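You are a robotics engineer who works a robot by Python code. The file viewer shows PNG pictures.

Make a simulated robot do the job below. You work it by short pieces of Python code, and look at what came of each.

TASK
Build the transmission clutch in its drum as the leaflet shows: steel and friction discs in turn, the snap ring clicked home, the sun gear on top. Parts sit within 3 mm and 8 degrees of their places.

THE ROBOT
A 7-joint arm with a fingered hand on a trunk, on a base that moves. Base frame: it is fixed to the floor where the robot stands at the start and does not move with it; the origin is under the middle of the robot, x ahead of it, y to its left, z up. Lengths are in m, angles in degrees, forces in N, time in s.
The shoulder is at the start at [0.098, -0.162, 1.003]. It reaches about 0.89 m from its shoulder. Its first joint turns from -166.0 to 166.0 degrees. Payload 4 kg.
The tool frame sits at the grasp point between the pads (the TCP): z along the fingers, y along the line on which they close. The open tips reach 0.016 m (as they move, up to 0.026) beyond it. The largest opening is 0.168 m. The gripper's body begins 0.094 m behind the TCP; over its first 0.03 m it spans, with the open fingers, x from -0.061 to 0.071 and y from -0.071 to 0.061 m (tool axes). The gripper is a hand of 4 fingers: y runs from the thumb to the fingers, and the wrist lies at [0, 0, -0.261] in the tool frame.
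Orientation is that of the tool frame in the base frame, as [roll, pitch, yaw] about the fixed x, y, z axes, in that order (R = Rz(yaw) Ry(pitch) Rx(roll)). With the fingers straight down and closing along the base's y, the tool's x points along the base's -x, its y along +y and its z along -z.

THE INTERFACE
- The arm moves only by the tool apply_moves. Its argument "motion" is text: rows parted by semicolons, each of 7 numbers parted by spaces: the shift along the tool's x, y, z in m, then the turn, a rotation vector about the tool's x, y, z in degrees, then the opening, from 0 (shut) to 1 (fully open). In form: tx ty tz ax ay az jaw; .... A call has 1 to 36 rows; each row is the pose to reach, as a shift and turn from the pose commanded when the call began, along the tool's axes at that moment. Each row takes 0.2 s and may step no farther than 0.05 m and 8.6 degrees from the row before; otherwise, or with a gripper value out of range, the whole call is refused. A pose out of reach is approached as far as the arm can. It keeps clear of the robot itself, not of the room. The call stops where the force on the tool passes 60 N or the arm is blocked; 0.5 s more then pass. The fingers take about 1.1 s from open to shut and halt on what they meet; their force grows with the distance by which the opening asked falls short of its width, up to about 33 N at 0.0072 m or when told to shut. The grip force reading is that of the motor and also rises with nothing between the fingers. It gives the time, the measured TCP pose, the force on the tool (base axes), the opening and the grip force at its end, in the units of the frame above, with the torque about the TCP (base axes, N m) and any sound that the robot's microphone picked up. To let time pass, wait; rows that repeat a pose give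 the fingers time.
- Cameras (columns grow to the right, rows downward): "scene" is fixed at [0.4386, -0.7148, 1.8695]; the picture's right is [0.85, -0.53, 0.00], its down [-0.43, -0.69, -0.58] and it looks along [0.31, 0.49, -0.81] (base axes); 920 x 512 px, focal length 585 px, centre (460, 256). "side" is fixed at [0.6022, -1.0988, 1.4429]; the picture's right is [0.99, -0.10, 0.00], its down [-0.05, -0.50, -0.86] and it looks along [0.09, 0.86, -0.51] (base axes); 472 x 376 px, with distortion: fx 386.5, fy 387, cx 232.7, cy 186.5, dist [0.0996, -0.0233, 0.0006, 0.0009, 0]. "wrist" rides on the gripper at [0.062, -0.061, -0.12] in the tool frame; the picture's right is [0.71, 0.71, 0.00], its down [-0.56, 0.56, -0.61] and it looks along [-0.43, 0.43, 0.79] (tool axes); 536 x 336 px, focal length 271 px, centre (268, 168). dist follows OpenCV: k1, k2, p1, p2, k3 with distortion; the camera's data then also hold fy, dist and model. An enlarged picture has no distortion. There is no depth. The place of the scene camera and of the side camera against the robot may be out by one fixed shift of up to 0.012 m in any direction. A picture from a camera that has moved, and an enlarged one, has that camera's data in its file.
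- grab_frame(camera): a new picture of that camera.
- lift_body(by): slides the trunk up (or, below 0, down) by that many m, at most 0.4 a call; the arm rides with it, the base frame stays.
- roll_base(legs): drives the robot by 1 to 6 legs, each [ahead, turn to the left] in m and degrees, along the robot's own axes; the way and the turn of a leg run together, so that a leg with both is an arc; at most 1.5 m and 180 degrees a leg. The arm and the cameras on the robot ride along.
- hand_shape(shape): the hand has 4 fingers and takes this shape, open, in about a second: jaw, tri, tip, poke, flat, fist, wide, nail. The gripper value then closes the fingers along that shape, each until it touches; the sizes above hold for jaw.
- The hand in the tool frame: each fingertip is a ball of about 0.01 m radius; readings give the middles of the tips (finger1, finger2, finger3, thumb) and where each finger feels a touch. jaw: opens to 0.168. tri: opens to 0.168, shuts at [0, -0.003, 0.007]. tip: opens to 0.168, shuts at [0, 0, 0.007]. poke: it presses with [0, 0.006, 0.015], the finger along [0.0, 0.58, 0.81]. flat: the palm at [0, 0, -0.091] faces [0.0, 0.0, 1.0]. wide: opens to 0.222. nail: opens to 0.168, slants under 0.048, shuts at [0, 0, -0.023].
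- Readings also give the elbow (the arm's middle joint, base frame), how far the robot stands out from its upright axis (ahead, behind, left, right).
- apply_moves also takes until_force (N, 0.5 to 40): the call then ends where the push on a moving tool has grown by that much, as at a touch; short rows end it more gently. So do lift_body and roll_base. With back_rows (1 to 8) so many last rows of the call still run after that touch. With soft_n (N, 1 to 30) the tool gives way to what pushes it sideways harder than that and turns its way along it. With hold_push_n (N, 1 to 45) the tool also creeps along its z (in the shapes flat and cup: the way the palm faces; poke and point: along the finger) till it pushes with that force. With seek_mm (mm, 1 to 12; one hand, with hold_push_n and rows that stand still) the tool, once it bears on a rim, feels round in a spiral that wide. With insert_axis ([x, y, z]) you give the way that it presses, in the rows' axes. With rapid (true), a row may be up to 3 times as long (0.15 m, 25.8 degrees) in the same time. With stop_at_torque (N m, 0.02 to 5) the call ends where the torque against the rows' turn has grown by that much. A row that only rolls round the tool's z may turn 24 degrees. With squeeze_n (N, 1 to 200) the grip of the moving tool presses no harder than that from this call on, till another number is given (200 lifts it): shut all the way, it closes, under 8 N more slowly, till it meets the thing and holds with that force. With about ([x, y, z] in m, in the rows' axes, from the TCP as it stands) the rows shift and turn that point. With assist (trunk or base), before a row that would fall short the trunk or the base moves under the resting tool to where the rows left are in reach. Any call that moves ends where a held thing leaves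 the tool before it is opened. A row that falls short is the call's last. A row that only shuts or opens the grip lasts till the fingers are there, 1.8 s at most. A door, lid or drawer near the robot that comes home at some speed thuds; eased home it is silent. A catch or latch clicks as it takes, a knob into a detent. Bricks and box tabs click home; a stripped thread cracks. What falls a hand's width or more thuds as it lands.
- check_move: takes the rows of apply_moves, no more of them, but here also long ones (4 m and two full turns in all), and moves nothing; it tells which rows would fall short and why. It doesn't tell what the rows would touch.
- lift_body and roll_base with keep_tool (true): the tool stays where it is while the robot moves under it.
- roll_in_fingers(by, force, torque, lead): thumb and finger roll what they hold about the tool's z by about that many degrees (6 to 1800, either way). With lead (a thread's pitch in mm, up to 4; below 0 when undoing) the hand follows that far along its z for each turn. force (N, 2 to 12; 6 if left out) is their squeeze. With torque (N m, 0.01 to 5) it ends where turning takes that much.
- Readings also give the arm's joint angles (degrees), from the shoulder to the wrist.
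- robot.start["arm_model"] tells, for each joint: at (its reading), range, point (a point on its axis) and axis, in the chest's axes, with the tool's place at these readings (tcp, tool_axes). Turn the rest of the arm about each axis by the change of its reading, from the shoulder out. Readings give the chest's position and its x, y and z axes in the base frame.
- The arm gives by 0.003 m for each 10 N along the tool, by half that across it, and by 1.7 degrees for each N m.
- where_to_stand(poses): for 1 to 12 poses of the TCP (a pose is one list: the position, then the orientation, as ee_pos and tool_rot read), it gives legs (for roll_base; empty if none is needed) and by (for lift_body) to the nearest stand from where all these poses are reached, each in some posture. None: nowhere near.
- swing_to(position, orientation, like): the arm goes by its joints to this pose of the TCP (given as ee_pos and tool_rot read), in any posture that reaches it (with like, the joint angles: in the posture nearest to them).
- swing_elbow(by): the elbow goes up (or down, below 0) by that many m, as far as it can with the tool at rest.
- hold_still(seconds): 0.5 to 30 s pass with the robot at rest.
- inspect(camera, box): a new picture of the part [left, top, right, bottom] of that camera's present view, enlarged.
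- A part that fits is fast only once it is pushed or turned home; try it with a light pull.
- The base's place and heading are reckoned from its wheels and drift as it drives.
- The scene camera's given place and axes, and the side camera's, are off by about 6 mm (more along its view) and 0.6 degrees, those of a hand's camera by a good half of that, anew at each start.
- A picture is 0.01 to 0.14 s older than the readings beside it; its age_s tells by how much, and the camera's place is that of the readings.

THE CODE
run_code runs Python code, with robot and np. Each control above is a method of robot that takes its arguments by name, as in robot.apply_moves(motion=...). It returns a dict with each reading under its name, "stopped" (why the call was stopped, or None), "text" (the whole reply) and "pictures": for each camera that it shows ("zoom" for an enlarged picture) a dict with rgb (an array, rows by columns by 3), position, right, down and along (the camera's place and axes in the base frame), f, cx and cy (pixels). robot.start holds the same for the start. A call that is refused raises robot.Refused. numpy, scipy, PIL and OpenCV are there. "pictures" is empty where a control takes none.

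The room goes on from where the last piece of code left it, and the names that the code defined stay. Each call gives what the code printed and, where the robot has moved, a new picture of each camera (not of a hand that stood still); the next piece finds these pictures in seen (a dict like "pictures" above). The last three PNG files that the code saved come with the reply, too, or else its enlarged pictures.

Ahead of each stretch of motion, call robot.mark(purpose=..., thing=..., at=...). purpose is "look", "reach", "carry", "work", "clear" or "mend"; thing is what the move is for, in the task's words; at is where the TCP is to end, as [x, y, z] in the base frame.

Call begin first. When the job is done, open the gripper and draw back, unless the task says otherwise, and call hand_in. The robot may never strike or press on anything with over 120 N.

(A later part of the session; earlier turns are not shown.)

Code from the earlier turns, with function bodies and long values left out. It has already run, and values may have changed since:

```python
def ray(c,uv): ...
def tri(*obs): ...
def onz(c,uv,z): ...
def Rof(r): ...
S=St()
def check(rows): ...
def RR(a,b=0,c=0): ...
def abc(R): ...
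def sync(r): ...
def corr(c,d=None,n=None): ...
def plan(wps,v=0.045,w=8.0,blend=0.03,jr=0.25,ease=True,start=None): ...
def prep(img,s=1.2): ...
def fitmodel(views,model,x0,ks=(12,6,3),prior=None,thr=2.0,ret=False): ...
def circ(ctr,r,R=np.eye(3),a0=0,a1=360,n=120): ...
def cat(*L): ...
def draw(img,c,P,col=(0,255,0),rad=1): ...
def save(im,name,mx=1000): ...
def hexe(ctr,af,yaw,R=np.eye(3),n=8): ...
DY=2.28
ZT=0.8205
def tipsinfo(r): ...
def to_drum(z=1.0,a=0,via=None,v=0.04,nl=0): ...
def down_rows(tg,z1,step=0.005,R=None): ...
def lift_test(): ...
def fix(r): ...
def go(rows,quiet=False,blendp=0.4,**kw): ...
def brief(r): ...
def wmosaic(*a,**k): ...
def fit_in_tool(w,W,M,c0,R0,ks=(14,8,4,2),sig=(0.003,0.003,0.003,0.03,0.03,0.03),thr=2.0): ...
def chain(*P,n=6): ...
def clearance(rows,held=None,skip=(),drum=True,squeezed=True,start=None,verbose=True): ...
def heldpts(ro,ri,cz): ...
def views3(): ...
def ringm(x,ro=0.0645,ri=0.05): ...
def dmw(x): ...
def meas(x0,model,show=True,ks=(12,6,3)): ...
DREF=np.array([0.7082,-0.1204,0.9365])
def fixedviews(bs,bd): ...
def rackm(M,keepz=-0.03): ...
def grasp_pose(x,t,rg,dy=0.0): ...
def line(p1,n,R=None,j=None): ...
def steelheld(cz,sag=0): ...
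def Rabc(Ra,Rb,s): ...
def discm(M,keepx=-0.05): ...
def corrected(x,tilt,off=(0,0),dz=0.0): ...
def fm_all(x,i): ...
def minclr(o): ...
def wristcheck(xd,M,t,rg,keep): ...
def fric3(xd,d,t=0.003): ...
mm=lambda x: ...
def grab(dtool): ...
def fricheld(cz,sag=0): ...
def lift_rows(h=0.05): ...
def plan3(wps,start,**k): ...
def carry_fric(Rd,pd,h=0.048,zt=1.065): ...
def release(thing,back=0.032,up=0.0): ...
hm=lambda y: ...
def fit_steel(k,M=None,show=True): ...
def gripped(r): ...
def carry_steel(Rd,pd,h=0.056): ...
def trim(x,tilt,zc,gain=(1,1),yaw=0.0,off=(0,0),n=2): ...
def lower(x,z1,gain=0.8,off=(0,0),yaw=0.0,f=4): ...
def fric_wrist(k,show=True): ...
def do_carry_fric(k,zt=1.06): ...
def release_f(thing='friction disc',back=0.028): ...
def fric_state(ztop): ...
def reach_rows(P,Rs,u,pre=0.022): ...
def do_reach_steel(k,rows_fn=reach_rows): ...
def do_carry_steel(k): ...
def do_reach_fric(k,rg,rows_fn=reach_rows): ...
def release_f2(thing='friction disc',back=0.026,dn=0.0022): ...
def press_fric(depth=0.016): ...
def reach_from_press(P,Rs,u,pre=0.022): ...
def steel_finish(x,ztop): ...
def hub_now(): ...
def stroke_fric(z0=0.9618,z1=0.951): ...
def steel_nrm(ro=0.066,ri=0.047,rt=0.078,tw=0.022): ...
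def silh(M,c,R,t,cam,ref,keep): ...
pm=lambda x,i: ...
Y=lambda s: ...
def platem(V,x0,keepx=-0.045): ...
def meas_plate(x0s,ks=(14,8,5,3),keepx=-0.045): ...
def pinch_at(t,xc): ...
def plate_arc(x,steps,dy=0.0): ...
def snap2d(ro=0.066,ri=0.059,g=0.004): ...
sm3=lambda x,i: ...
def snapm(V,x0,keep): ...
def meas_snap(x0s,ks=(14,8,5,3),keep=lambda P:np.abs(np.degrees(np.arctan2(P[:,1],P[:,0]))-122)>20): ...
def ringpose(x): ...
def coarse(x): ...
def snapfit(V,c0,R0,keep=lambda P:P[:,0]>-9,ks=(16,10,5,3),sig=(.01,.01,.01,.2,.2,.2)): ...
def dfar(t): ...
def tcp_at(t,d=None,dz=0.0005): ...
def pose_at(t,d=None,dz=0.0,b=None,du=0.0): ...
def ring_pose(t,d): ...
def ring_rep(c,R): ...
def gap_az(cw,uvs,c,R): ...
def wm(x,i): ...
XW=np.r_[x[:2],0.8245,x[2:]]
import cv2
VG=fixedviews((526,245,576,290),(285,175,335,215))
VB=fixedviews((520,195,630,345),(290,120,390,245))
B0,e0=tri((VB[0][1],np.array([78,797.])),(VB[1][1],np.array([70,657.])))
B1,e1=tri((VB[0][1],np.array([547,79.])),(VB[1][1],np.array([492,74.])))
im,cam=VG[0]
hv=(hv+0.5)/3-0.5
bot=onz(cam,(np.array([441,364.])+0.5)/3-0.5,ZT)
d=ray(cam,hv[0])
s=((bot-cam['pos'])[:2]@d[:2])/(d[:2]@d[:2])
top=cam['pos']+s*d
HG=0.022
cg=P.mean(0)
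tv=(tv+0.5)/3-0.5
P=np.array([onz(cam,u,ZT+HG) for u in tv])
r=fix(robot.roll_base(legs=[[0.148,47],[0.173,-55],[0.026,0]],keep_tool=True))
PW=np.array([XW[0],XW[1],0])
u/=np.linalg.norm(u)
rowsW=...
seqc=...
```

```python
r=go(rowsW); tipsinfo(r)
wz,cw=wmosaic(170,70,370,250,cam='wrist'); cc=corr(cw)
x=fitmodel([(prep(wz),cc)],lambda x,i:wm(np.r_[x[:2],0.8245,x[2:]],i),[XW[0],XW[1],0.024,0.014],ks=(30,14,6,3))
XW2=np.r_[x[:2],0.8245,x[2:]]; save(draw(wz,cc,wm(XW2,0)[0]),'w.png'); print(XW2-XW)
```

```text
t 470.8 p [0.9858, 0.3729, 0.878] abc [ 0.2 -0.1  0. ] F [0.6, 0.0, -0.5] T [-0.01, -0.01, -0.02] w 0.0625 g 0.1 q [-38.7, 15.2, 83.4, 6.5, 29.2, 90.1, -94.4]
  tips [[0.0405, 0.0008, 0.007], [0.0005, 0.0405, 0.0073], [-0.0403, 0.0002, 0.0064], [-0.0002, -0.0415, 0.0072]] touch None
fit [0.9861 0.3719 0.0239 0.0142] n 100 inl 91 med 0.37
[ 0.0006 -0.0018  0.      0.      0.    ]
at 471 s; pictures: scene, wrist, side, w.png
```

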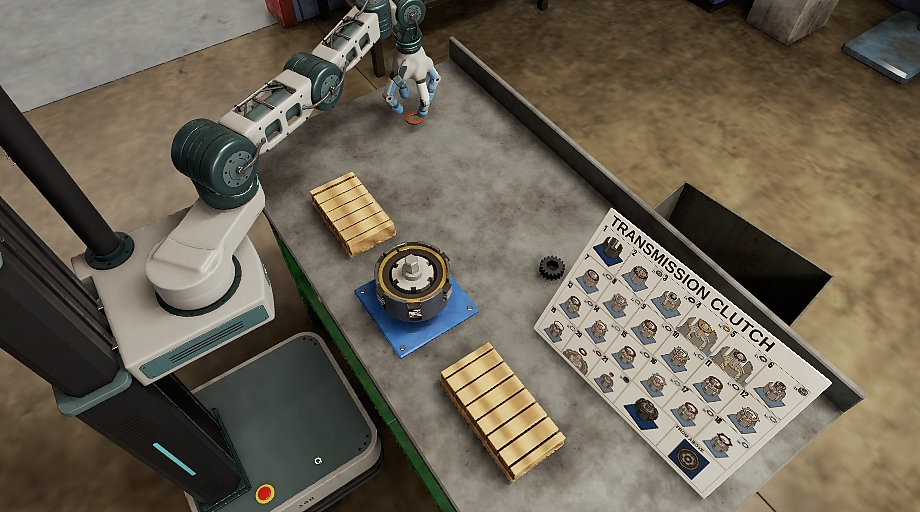

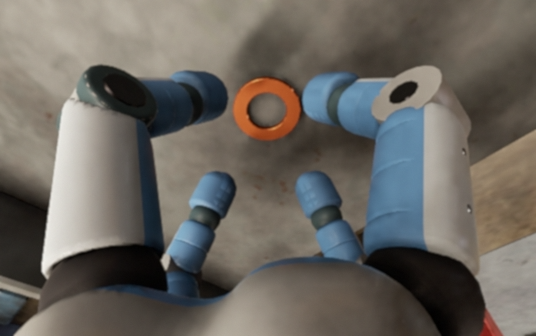

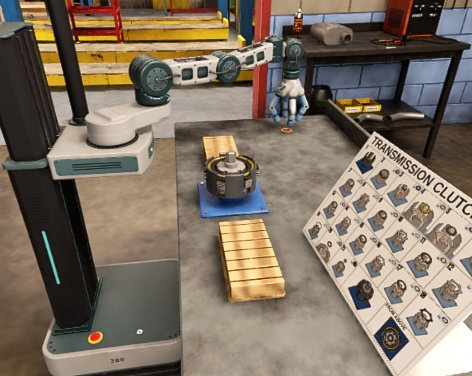

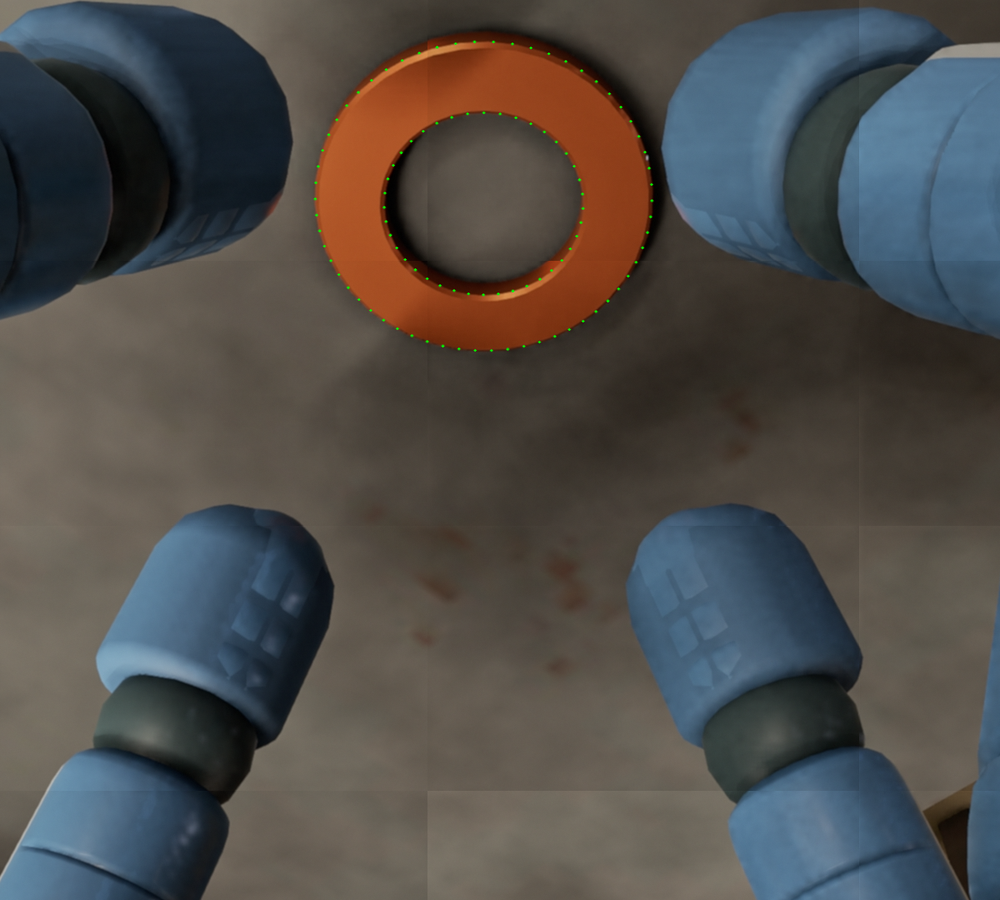

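```python
c=np.array([XW2[0]+0.0002,XW2[1]+0.0008,0]); R=RR(0); j=0.38
r=go([(c+[0,0,0.860],R,j),(c+[0,0,0.847],R,j),(c+[0,0,0.8395],R,j),(c+[0,0,0.835],R,j)]); tipsinfo(r)
```

```text
t 472.1 p [0.9853, 0.3717, 0.8378] abc [ 0.2 -0.1 -0.1] F [0.3, 0.5, 3.7] T [-0.06, 0.02, -0.01] w 0.0633 g 0.2 q [-45.6, 27.9, 88.9, 4.1, 0.2, 87.1, -71.2]
  tips [[0.0405, 0.0008, 0.007], [0.0005, 0.0405, 0.0073], [-0.0403, 0.0002, 0.0064], [-0.0002, -0.0415, 0.0072]] touch [None, [-0.0003, 0.044, 0.0172], None, [-0.0001, -0.0434, 0.0178]]
at 472 s; pictures: scene, wrist, side
```

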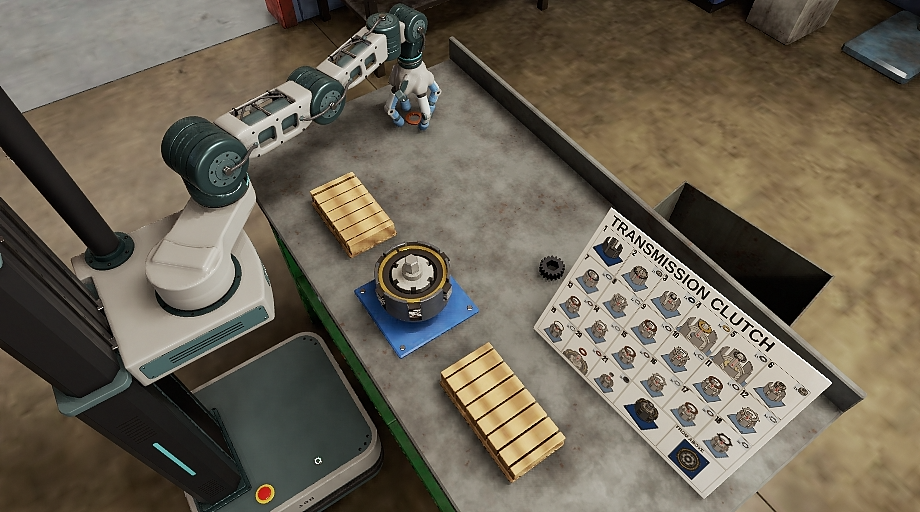

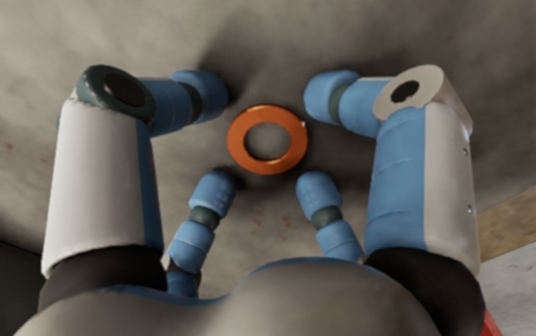

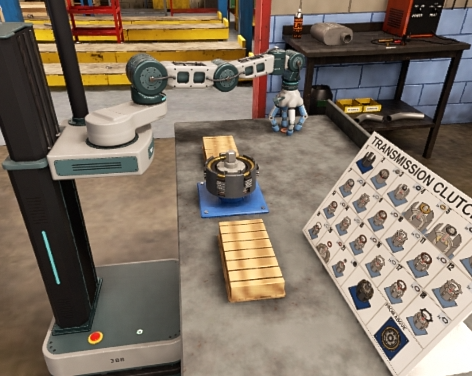

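```python
for p,j_,r_ in S.log:
    if 133<r_['clock']<138: print(r_['clock'],p.round(4),r_['ee_pos'],r_['wrist_force'],r_['gripper_width'],r_['grip_force'],r_['fingertips'])
p=np.array([S.p[0]+0.0004,S.p[1],0.834])
r=go([(p,S.R,0.38)]+[(p,S.R,0.0)]*4+[(p+[0,0,0.0005],S.R,0.0)]*4,squeeze_n=25); tipsinfo(r)
if r['gripper_width']>0.04:
    robot.mark(purpose='carry',thing='red washer',at=[0.7105,-0.1204,0.965])
    r=lift_test()
```

```text
133.8 [0.9377 0.2271 0.835 ] [0.9374, 0.2268, 0.8372] [0.4, -0.8, 6.8] 0.0725 0.0 [[0.0467, 0.0, 0.0066], [0.0001, 0.0466, 0.0074], [-0.0467, 0.0001, 0.0077], [0.0008, -0.0464, 0.007]]
134.9 [0.9377 0.2271 0.835 ] [0.9374, 0.2269, 0.837] [-0.3, -1.4, 7.1] 0.0547 5.3 [[0.0365, -0.0003, 0.0059], [-0.0001, 0.0372, 0.0059], [-0.0366, -0.0001, 0.0056], [0.0, -0.0348, 0.0062]]
136.1 [0.9377 0.2271 0.836 ] [0.937, 0.2275, 0.8392] [-1.0, -1.8, 10.0] 0.0488 12.7 [[0.0311, 0.0001, 0.0056], [-0.0004, 0.033, 0.0057], [-0.0316, 0.0004, 0.0049], [0.0004, -0.0298, 0.0055]]
137.6 [0.9377 0.2272 0.8535] [0.9376, 0.2274, 0.8526] [0.0, -0.6, -0.8] 0.0494 24.2 [[0.0311, 0.0001, 0.0056], [-0.0004, 0.033, 0.0057], [-0.0304, -0.0005, 0.0047], [0.0004, -0.0298, 0.0055]]
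t 474.7 p [0.9856, 0.373, 0.8398] abc [ 0.2  0.2 -0.1] F [-0.5, -0.3, 8.0] T [0.0, 0.02, 0.02] w 0.0349 g 10.6 q [-46.9, 29.8, 86.5, 8.5, -1.2, 84.9, -70.3]
  extra {'mean force': [-0.19, -0.31, 8.13]}
  tips [[0.0243, -0.0005, 0.0049], [0.0001, 0.0236, 0.0045], [-0.0226, 0.0, 0.0051], [-0.0011, -0.0232, 0.0048]] touch [[0.0239, 0.0028, 0.0146], [-0.0016, 0.0238, 0.0161], [-0.0227, -0.0017, 0.0144], [0.0031, -0.0228, 0.0147]]
at 475 s; pictures: scene, wrist, side
```

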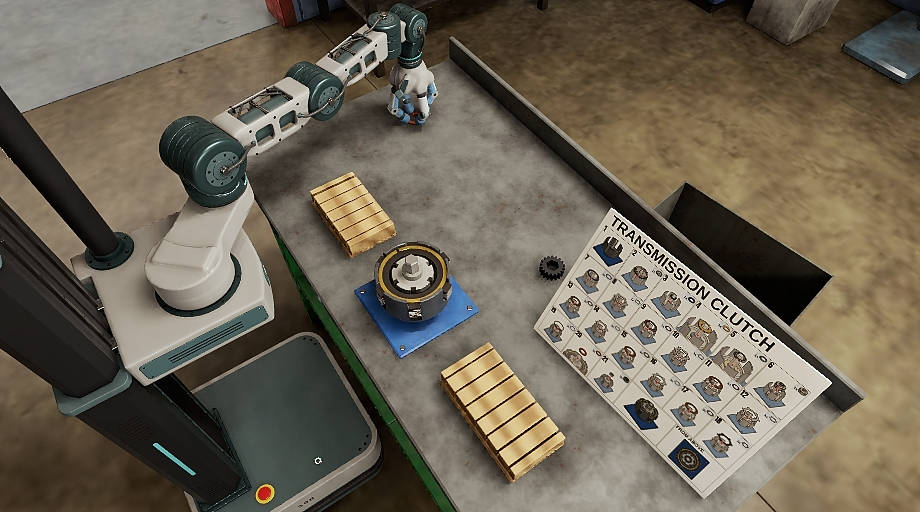

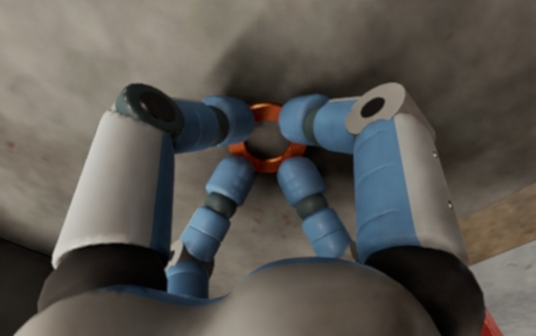

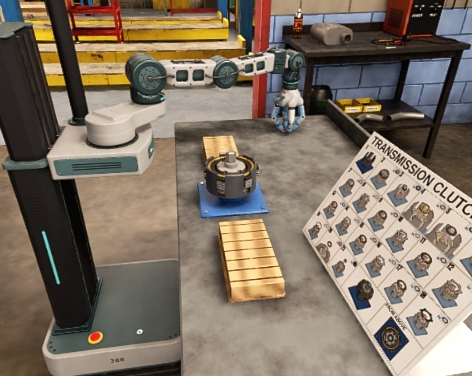

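```python
robot.mark(purpose='carry',thing='red washer',at=[0.7105,-0.1204,0.965])
p=S.p.copy(); r=go([(p+[0,0,d],S.R,0.0) for d in (0.002,0.005,0.009,0.014,0.021)]); tipsinfo(r); print(r['stopped'])
wz,cw=wmosaic(215,85,320,190,cam='wrist')
MW=cat(circ([0,0,0],0.024,n=72),circ([0,0,0],0.0142,n=60))
cI,RI,imw=fit_in_tool(wz,cw,MW,np.array([0,0,0.0155]),np.eye(3),ks=(14,8,4,2)); print(cI,RI[:,2]); save(imw,'w.png')
VW=fixedviews((390,90,440,138),(268,110,308,144))
save(np.hstack([cv2.resize(np.array(b),(600,560)) for b,_ in VW]),'v0.png')
```

```text
t 476.3 p [0.9876, 0.3727, 0.8569] abc [0.2 0.1 0. ] F [0.7, -0.4, -0.1] T [0.02, 0.04, 0.02] w 0.0349 g 23.1 q [-46.6, 29.3, 79.8, 17.8, -0.5, 82.4, -70.9]
  tips [[0.0243, -0.0005, 0.0049], [0.0001, 0.0236, 0.0045], [-0.0226, 0.0, 0.0051], [-0.0011, -0.0232, 0.0048]] touch [[0.024, 0.0033, 0.0155], [-0.0021, 0.024, 0.0158], [-0.0221, -0.0031, 0.0161], [0.0032, -0.0228, 0.0161]]
None
fit [-0.0004 -0.0002  0.0141  0.0116 -0.0013 -0.    ] n 70 inl 68 med 0.06
[-0.0004 -0.0002  0.0141] [-0.0013 -0.0116  0.9999]
at 476 s; pictures: scene, wrist, side, w.png, v0.png
```

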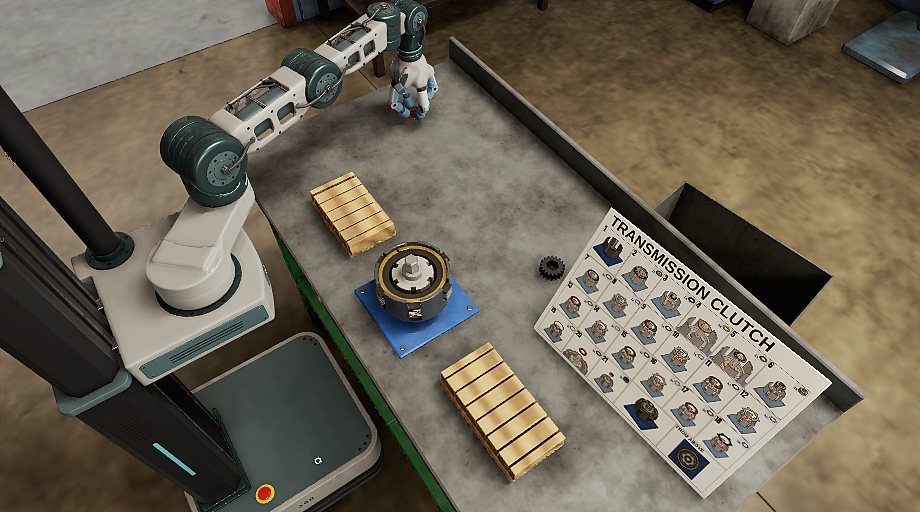

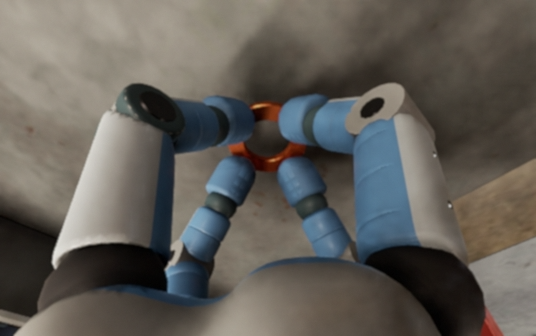

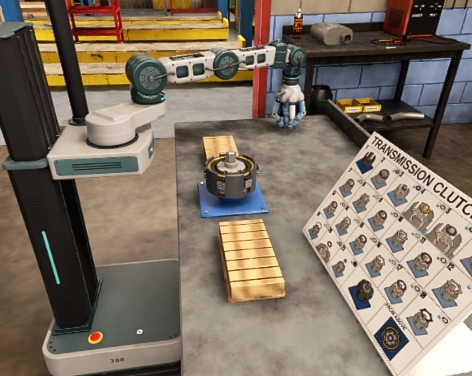

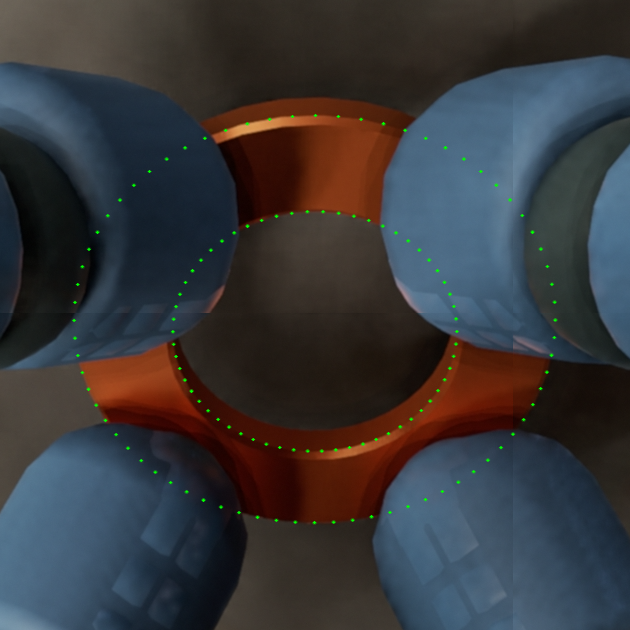

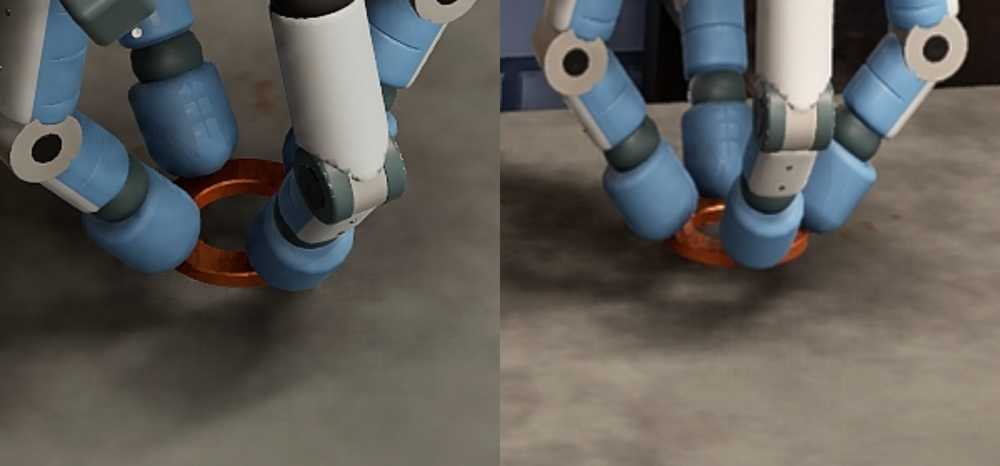

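```python
TC=np.array([0.7085,-0.1212])
rows=to_drum(z=1.003,a=-12.7,via=[[0.87,0.16,1.01,-6,0,0,0.0]],v=0.04)
print(len(rows),check(rows))
for p,R,j in rows: print(p.round(3),abc(R).round(0))
if check(rows).startswith('every'):
    r=go(rows); tipsinfo(r); print(r['stopped'])
    wz,cw=wmosaic(215,75,320,190,cam='wrist')
    cI,RI,imw=fit_in_tool(wz,cw,MW,np.array([0,0,0.0145]),np.eye(3),ks=(10,6,4,2)); print(cI,RI[:,2]); save(imw,'w.png')
    V=fixedviews((375,215,455,300),(200,125,260,185))
    for k,(im,cam) in enumerate(V): save(im,f'v{k}.png')
```

```text
18 every row is in reach
fingertips at the last pose, as now bent (base frame): [[0.683, -0.115, 0.998], [0.712, -0.097, 0.998], [0.729, -0.125, 0.998], [0.702, -0.142, 0.998]]
[0.985 0.369 0.869] [ 0.  0. -0.]
[0.979 0.359 0.895] [-0.  0. -0.]
[0.963 0.33  0.915] [-1.  0. -0.]
[0.947 0.3   0.932] [-2.  0.  0.]
[0.93  0.269 0.949] [-3.  0.  0.]
[0.913 0.239 0.966] [-4.  0.  0.]
[0.897 0.208 0.983] [-5.  0.  0.]
[0.88  0.178 1.   ] [-5.  0.  0.]
[0.862 0.146 1.01 ] [-7.  0.  0.]
[0.842 0.112 1.011] [-8.  0.  0.]
[0.823 0.079 1.012] [-9.  0.  0.]
[0.804 0.046 1.013] [-10.   0.   0.]
[0.784 0.012 1.014] [-11.   0.   0.]
[ 0.765 -0.021  1.015] [-12.   0.   0.]
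[ 0.746 -0.055  1.016] [-13.   0.   0.]
[ 0.727 -0.088  1.018] [-13.   0.   0.]
[ 0.713 -0.113  1.012] [-13.   0.   0.]
[ 0.708 -0.121  1.003] [-13.   0.   0.]
t 480.4 p [0.7042, -0.1202, 1.0044] abc [-12.9   0.    0.3] F [-0.1, -0.6, -0.6] T [-0.01, -0.04, 0.0] w 0.0344 g 24.7 q [-68.5, 119.5, 32.4, 73.9, 0.7, 74.0, -127.2]
  tips [[0.0225, 0.0006, 0.0046], [0.0001, 0.0236, 0.0045], [-0.0226, 0.0, 0.0051], [-0.0011, -0.0232, 0.0048]] touch [[0.0242, 0.0021, 0.0167], [-0.0019, 0.0242, 0.0162], [-0.0234, -0.0014, 0.0156], [0.0014, -0.0225, 0.0158]]
None
fit [-0.0008 -0.0002  0.0142  0.0117 -0.0036  0.    ] n 65 inl 64 med 0.14
[-0.0008 -0.0002  0.0142] [-0.0036 -0.0117  0.9999]
at 480 s; pictures: scene, wrist, side, w.png, v0.png, v1.png
```

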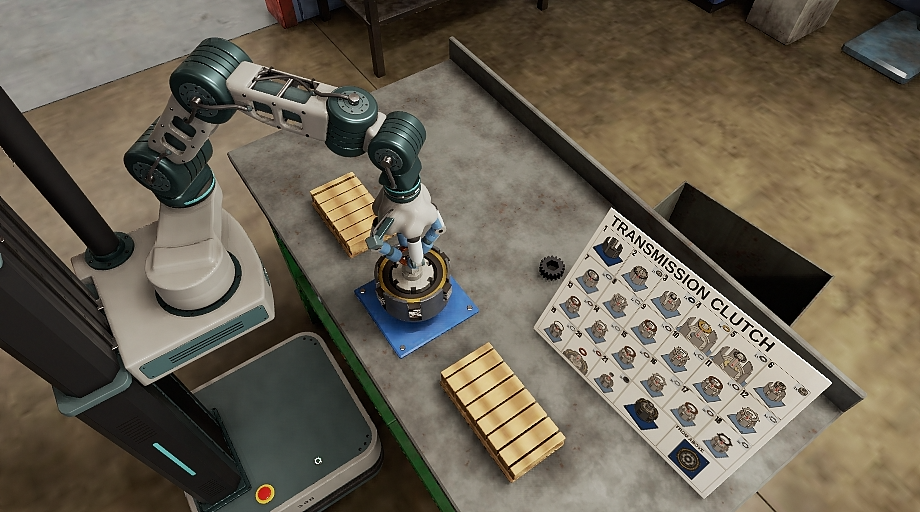

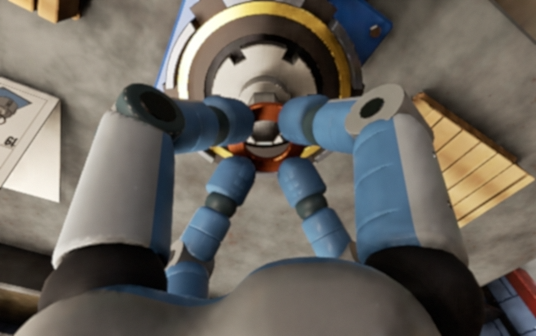

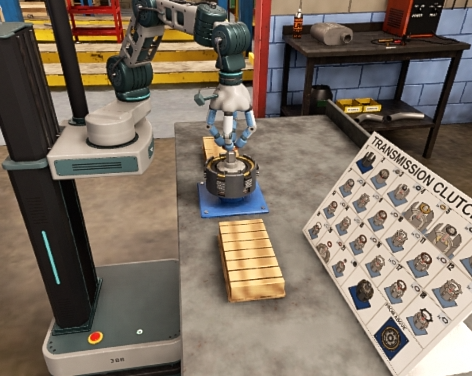

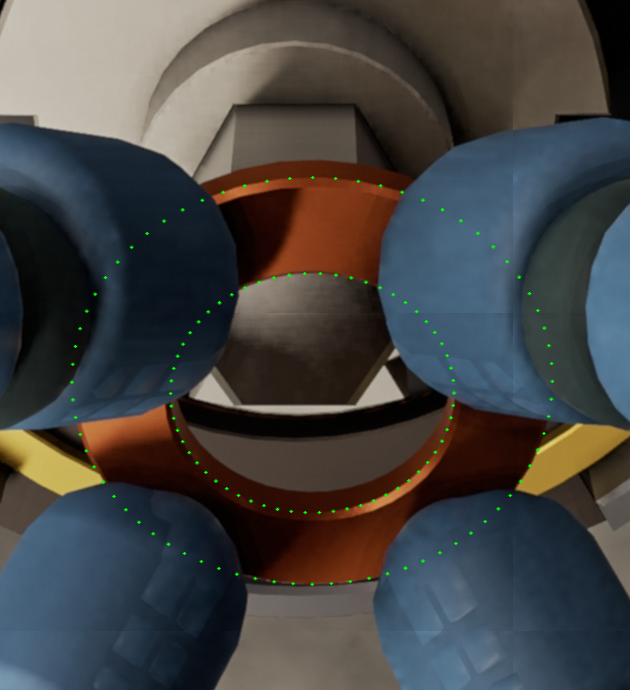

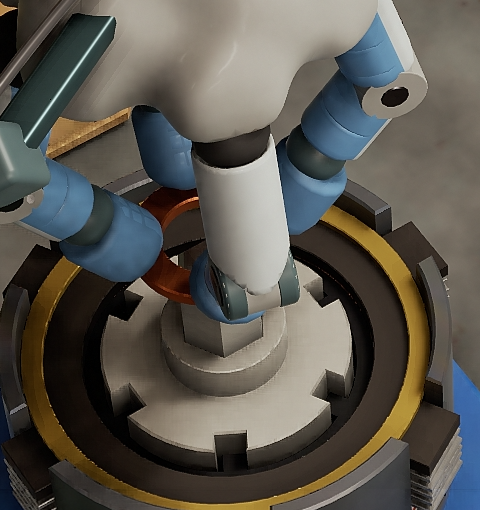

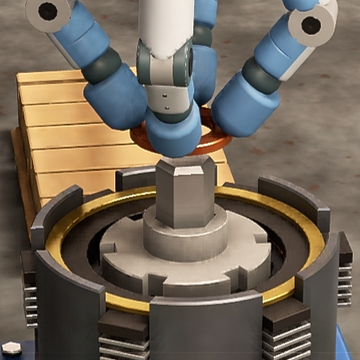

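```python
def drum_in_wrist(r,show='w.png'):
    wz,cw=wmosaic(170,0,370,190,cam='wrist'); cc=corr(cw)
    def m(x,i):
        c=lambda z:np.array([x[0],x[1],z+x[2]])
        return cat(circ(c(0.9272),0.059,n=160),circ(c(0.9272),0.066,n=160),circ(c(0.9286),0.040,n=100),circ(c(0.9427),0.020,n=60),hexe(c(0.9427),0.024,DY))
    x=fitmodel([(prep(wz),cc)],m,[DREF[0],DREF[1],0],ks=(14,8,4,2),prior=lambda x:[x[2]/0.002])
    if show: save(draw(wz,cc,np.vstack([m(x,0)[0],hexe([x[0],x[1],0.9735+x[2]],0.024,DY)[0]])),show)
    return x
xd=drum_in_wrist(r)
Wc=np.array(r['ee_pos'])+Rof(r)@cI; print('washer by wrist',Wc,'drum',xd,'offset',Wc[:2]-xd[:2])
def wm2(x,i):
    c=V[i][1]; az=np.degrees(np.arctan2(*(c['pos']-x[:3])[[1,0]]))
    return cat(circ(x[:3],0.024,n=80),circ(x[:3],0.0142,n=50),circ(x[:3]-[0,0,0.004],0.024,a0=az-80,a1=az+80,n=40))
xw=fitmodel([(prep(a),b) for a,b in V],wm2,Wc,ks=(8,5,3,2),prior=lambda x:[(x[2]-Wc[2])/0.001])
for k,(im,cam) in enumerate(V): save(cv2.resize(np.array(draw(im,cam,wm2(xw,k)[0])),None,fx=1.8,fy=1.8),f'v{k}.png')
print('fixed offset',xw-DREF)
```

```text
fit [ 0.7059 -0.1232  0.0018] n 260 inl 228 med 0.55
washer by wrist [ 0.7048 -0.1205  0.9902] drum [ 0.7059 -0.1232  0.0018] offset [-0.001   0.0027]
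fit [ 0.7072 -0.1193  0.9889] n 194 inl 173 med 0.54
fixed offset [-0.001   0.0011  0.0524]
at 480 s; pictures: w.png, v0.png, v1.png
```

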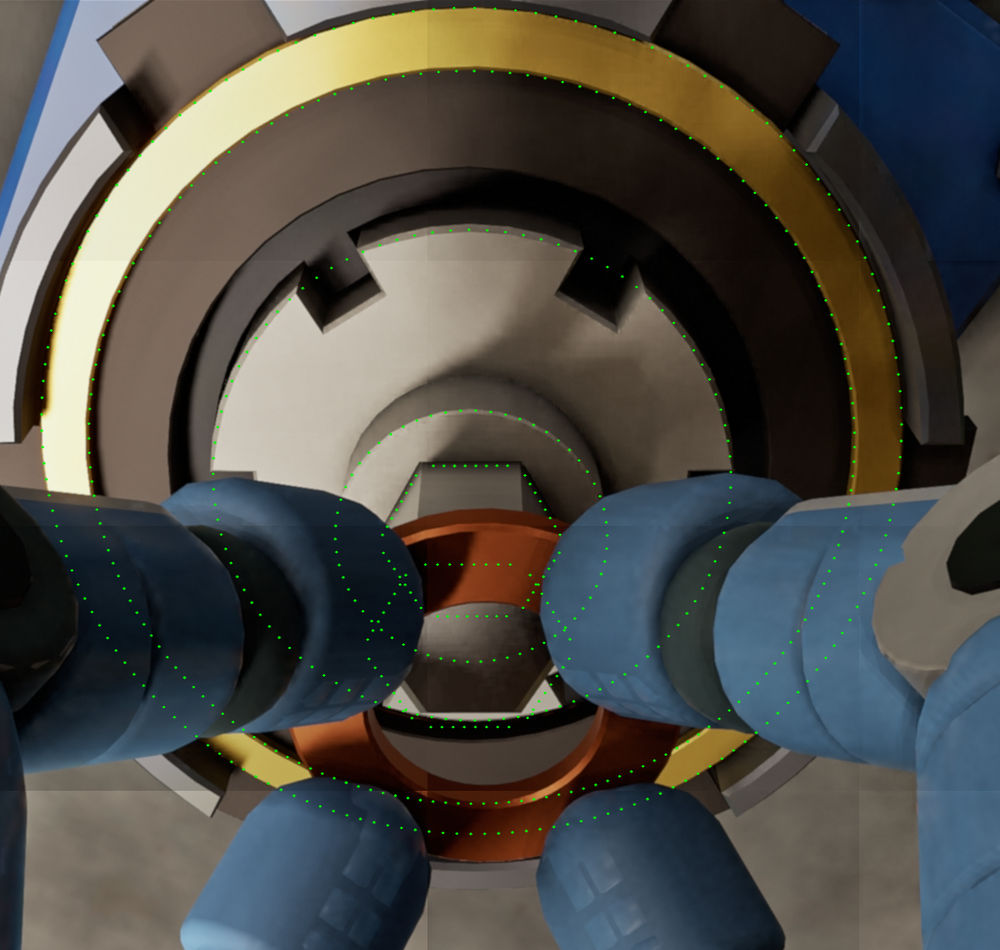

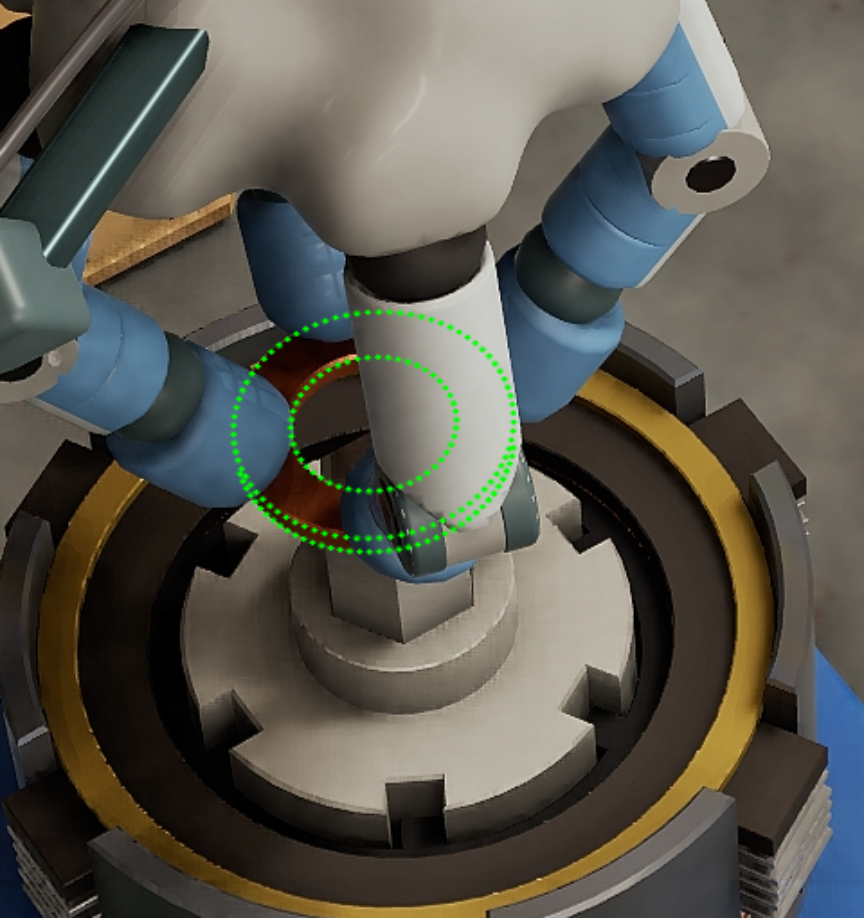

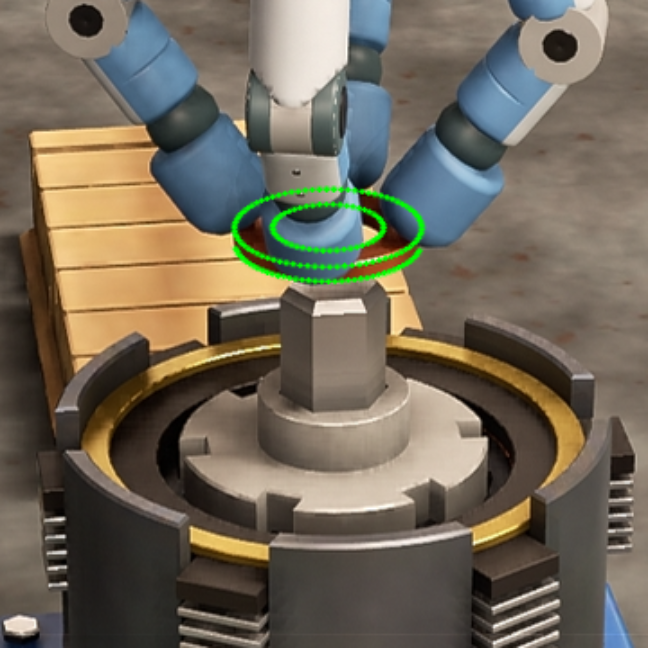

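```python
tgt=np.array([0.7054,-0.1218])
xy=S.p[:2]+(tgt-np.array(r['ee_pos'][:2]))*np.array([0.3,0.8])
r=go([(np.array([*xy,0.9995]),S.R,0.0),(np.array([*xy,0.9958]),S.R,0.0)])
def washer_off(r):
    global V
    xd=drum_in_wrist(r,show=None)
    Wc=np.array(r['ee_pos'])+Rof(r)@cI; print('wrist offset',Wc[:2]-xd[:2]-xd[2]*0.3)
    V=fixedviews((375,215,455,300),(200,125,260,185))
    xw=fitmodel([(prep(a),b) for a,b in V],wm2,Wc+DREF*[1,1,0]-[0.7062,-0.1222,0.001],ks=(6,4,3,2),prior=lambda x:[(x[2]-Wc[2]+0.0012)/0.0005])
    for k,(im,cam) in enumerate(V): save(cv2.resize(np.array(im),None,fx=1.8,fy=1.8),f'v{k}.png')
    print('fixed offset',xw-DREF,xw[2])
washer_off(r)
wz,cw=wmosaic(215,75,320,190,cam='wrist'); save(wz,'w.png')
```

```text
t 481.2 p [0.706, -0.1221, 0.9964] abc [-12.9   0.    0.3] F [0.4, 0.3, -0.2] T [-0.01, 0.02, 0.02] w 0.0344 g 24.8 q [-68.5, 119.3, 33.3, 74.2, 0.9, 72.8, -127.2]
fit [ 0.7064 -0.1227  0.0013] n 243 inl 205 med 0.65
wrist offset [-0.0002 -0.0001]
fit [ 0.7092 -0.1201  0.9804] n 185 inl 163 med 0.52
fixed offset [0.001  0.0003 0.0439] 0.9804343319514373
at 481 s; pictures: scene, wrist, side, v0.png, v1.png, w.png
```

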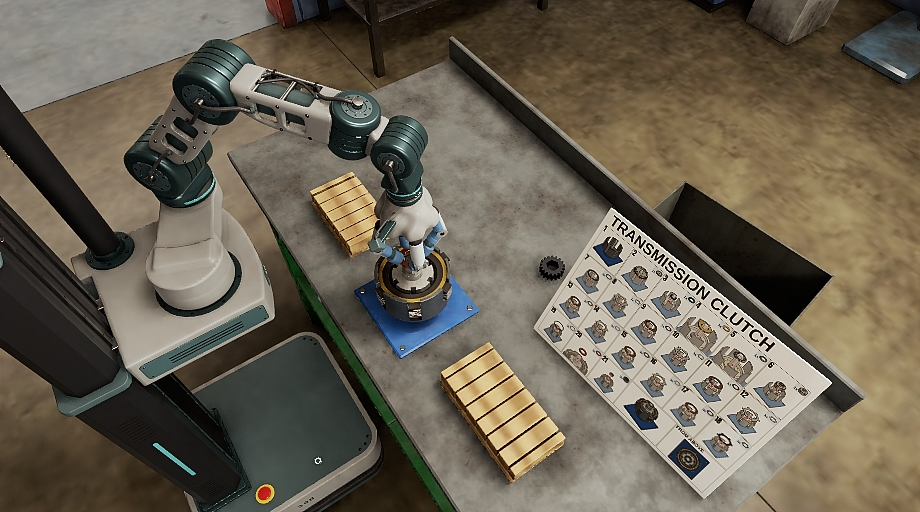

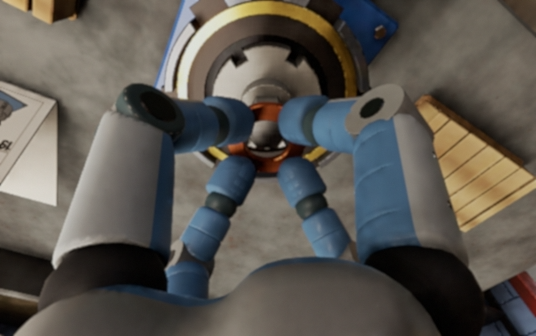

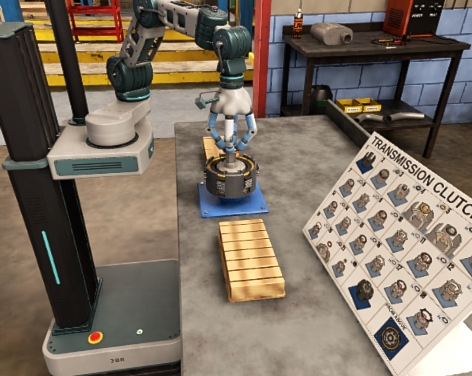

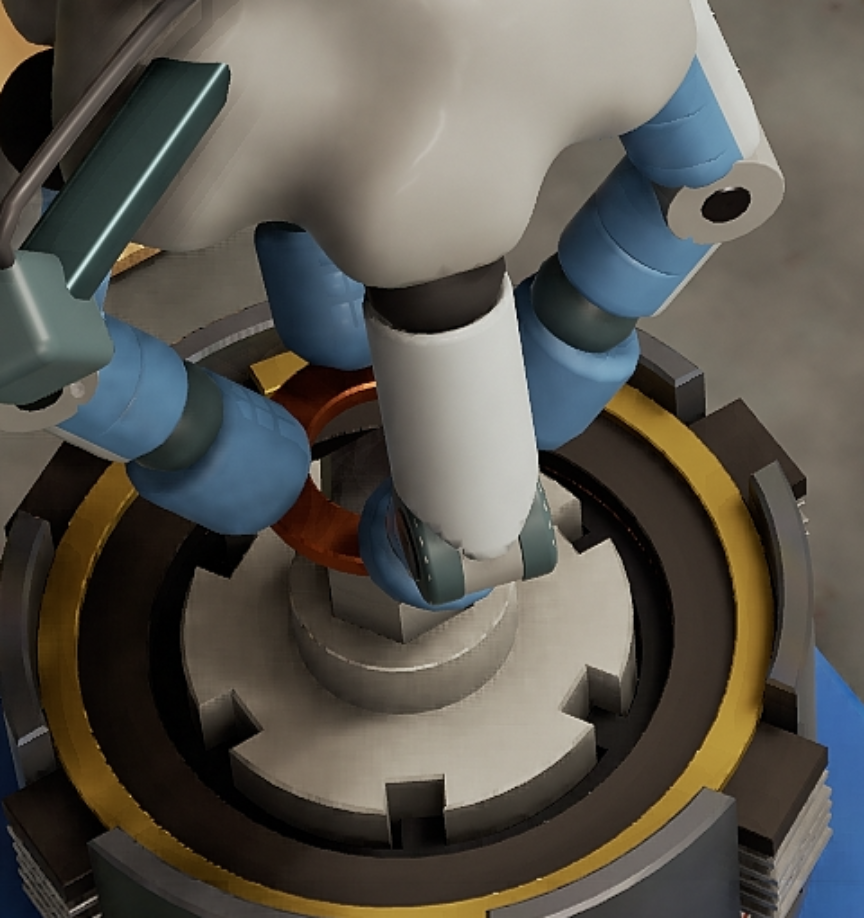

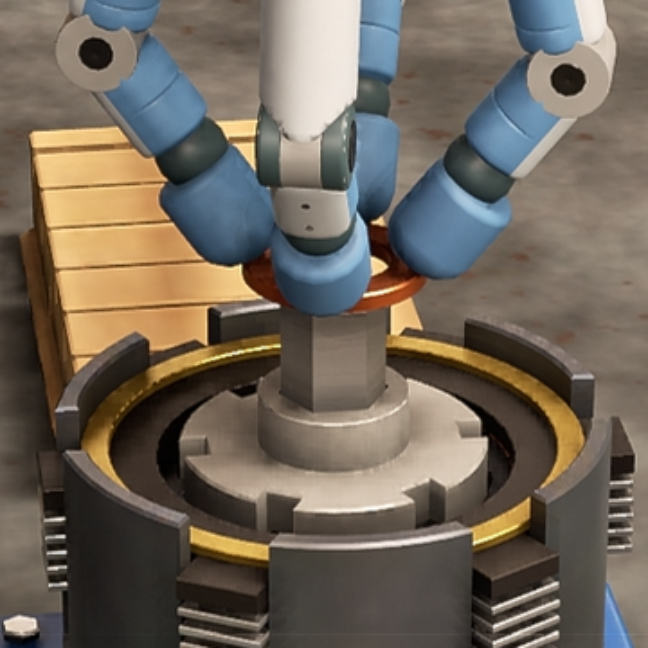

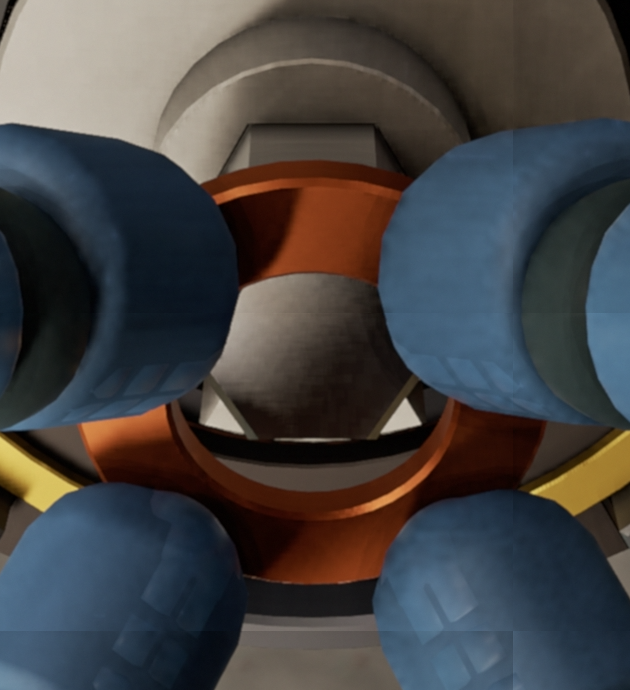

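```python
xy=S.p[:2]+[-0.0005,0.0]
r=go(down_rows(xy,0.961,0.004),until_force=4); tipsinfo(r); print(r['stopped'])
V=fixedviews((375,215,455,300),(200,125,260,185))
for k,(im,cam) in enumerate(V): save(cv2.resize(np.array(im),None,fx=1.8,fy=1.8),f'v{k}.png')
wz,cw=wmosaic(215,75,320,190,cam='wrist'); save(wz,'w.png')
```

```text
t 483.8 p [0.7051, -0.1207, 0.9638] abc [-13.   -0.1   0.3] F [-0.5, 0.0, -0.3] T [-0.02, 0.01, 0.0] w 0.0344 g 25.0 q [-67.3, 118.3, 34.2, 79.1, 0.6, 66.9, -127.2]
  extra {'stopped in row 9': "the force on the tool changed by as much as was asked; the commanded pose now lies on the row's line, as far along as the tool got"}
  tips [[0.0225, 0.0006, 0.0046], [0.0001, 0.0236, 0.0045], [-0.0226, 0.0, 0.0051], [-0.0011, -0.0232, 0.0048]] touch [[0.0231, 0.0018, 0.0158], [-0.0006, 0.0241, 0.0153], [-0.0235, -0.0008, 0.0162], [0.0019, -0.0225, 0.0144]]
stopped in row 9: the force on the tool changed by as much as was asked; the commanded pose now lies on the row's line, as far along as the tool got
at 484 s; pictures: scene, wrist, side, v0.png, v1.png, w.png
```

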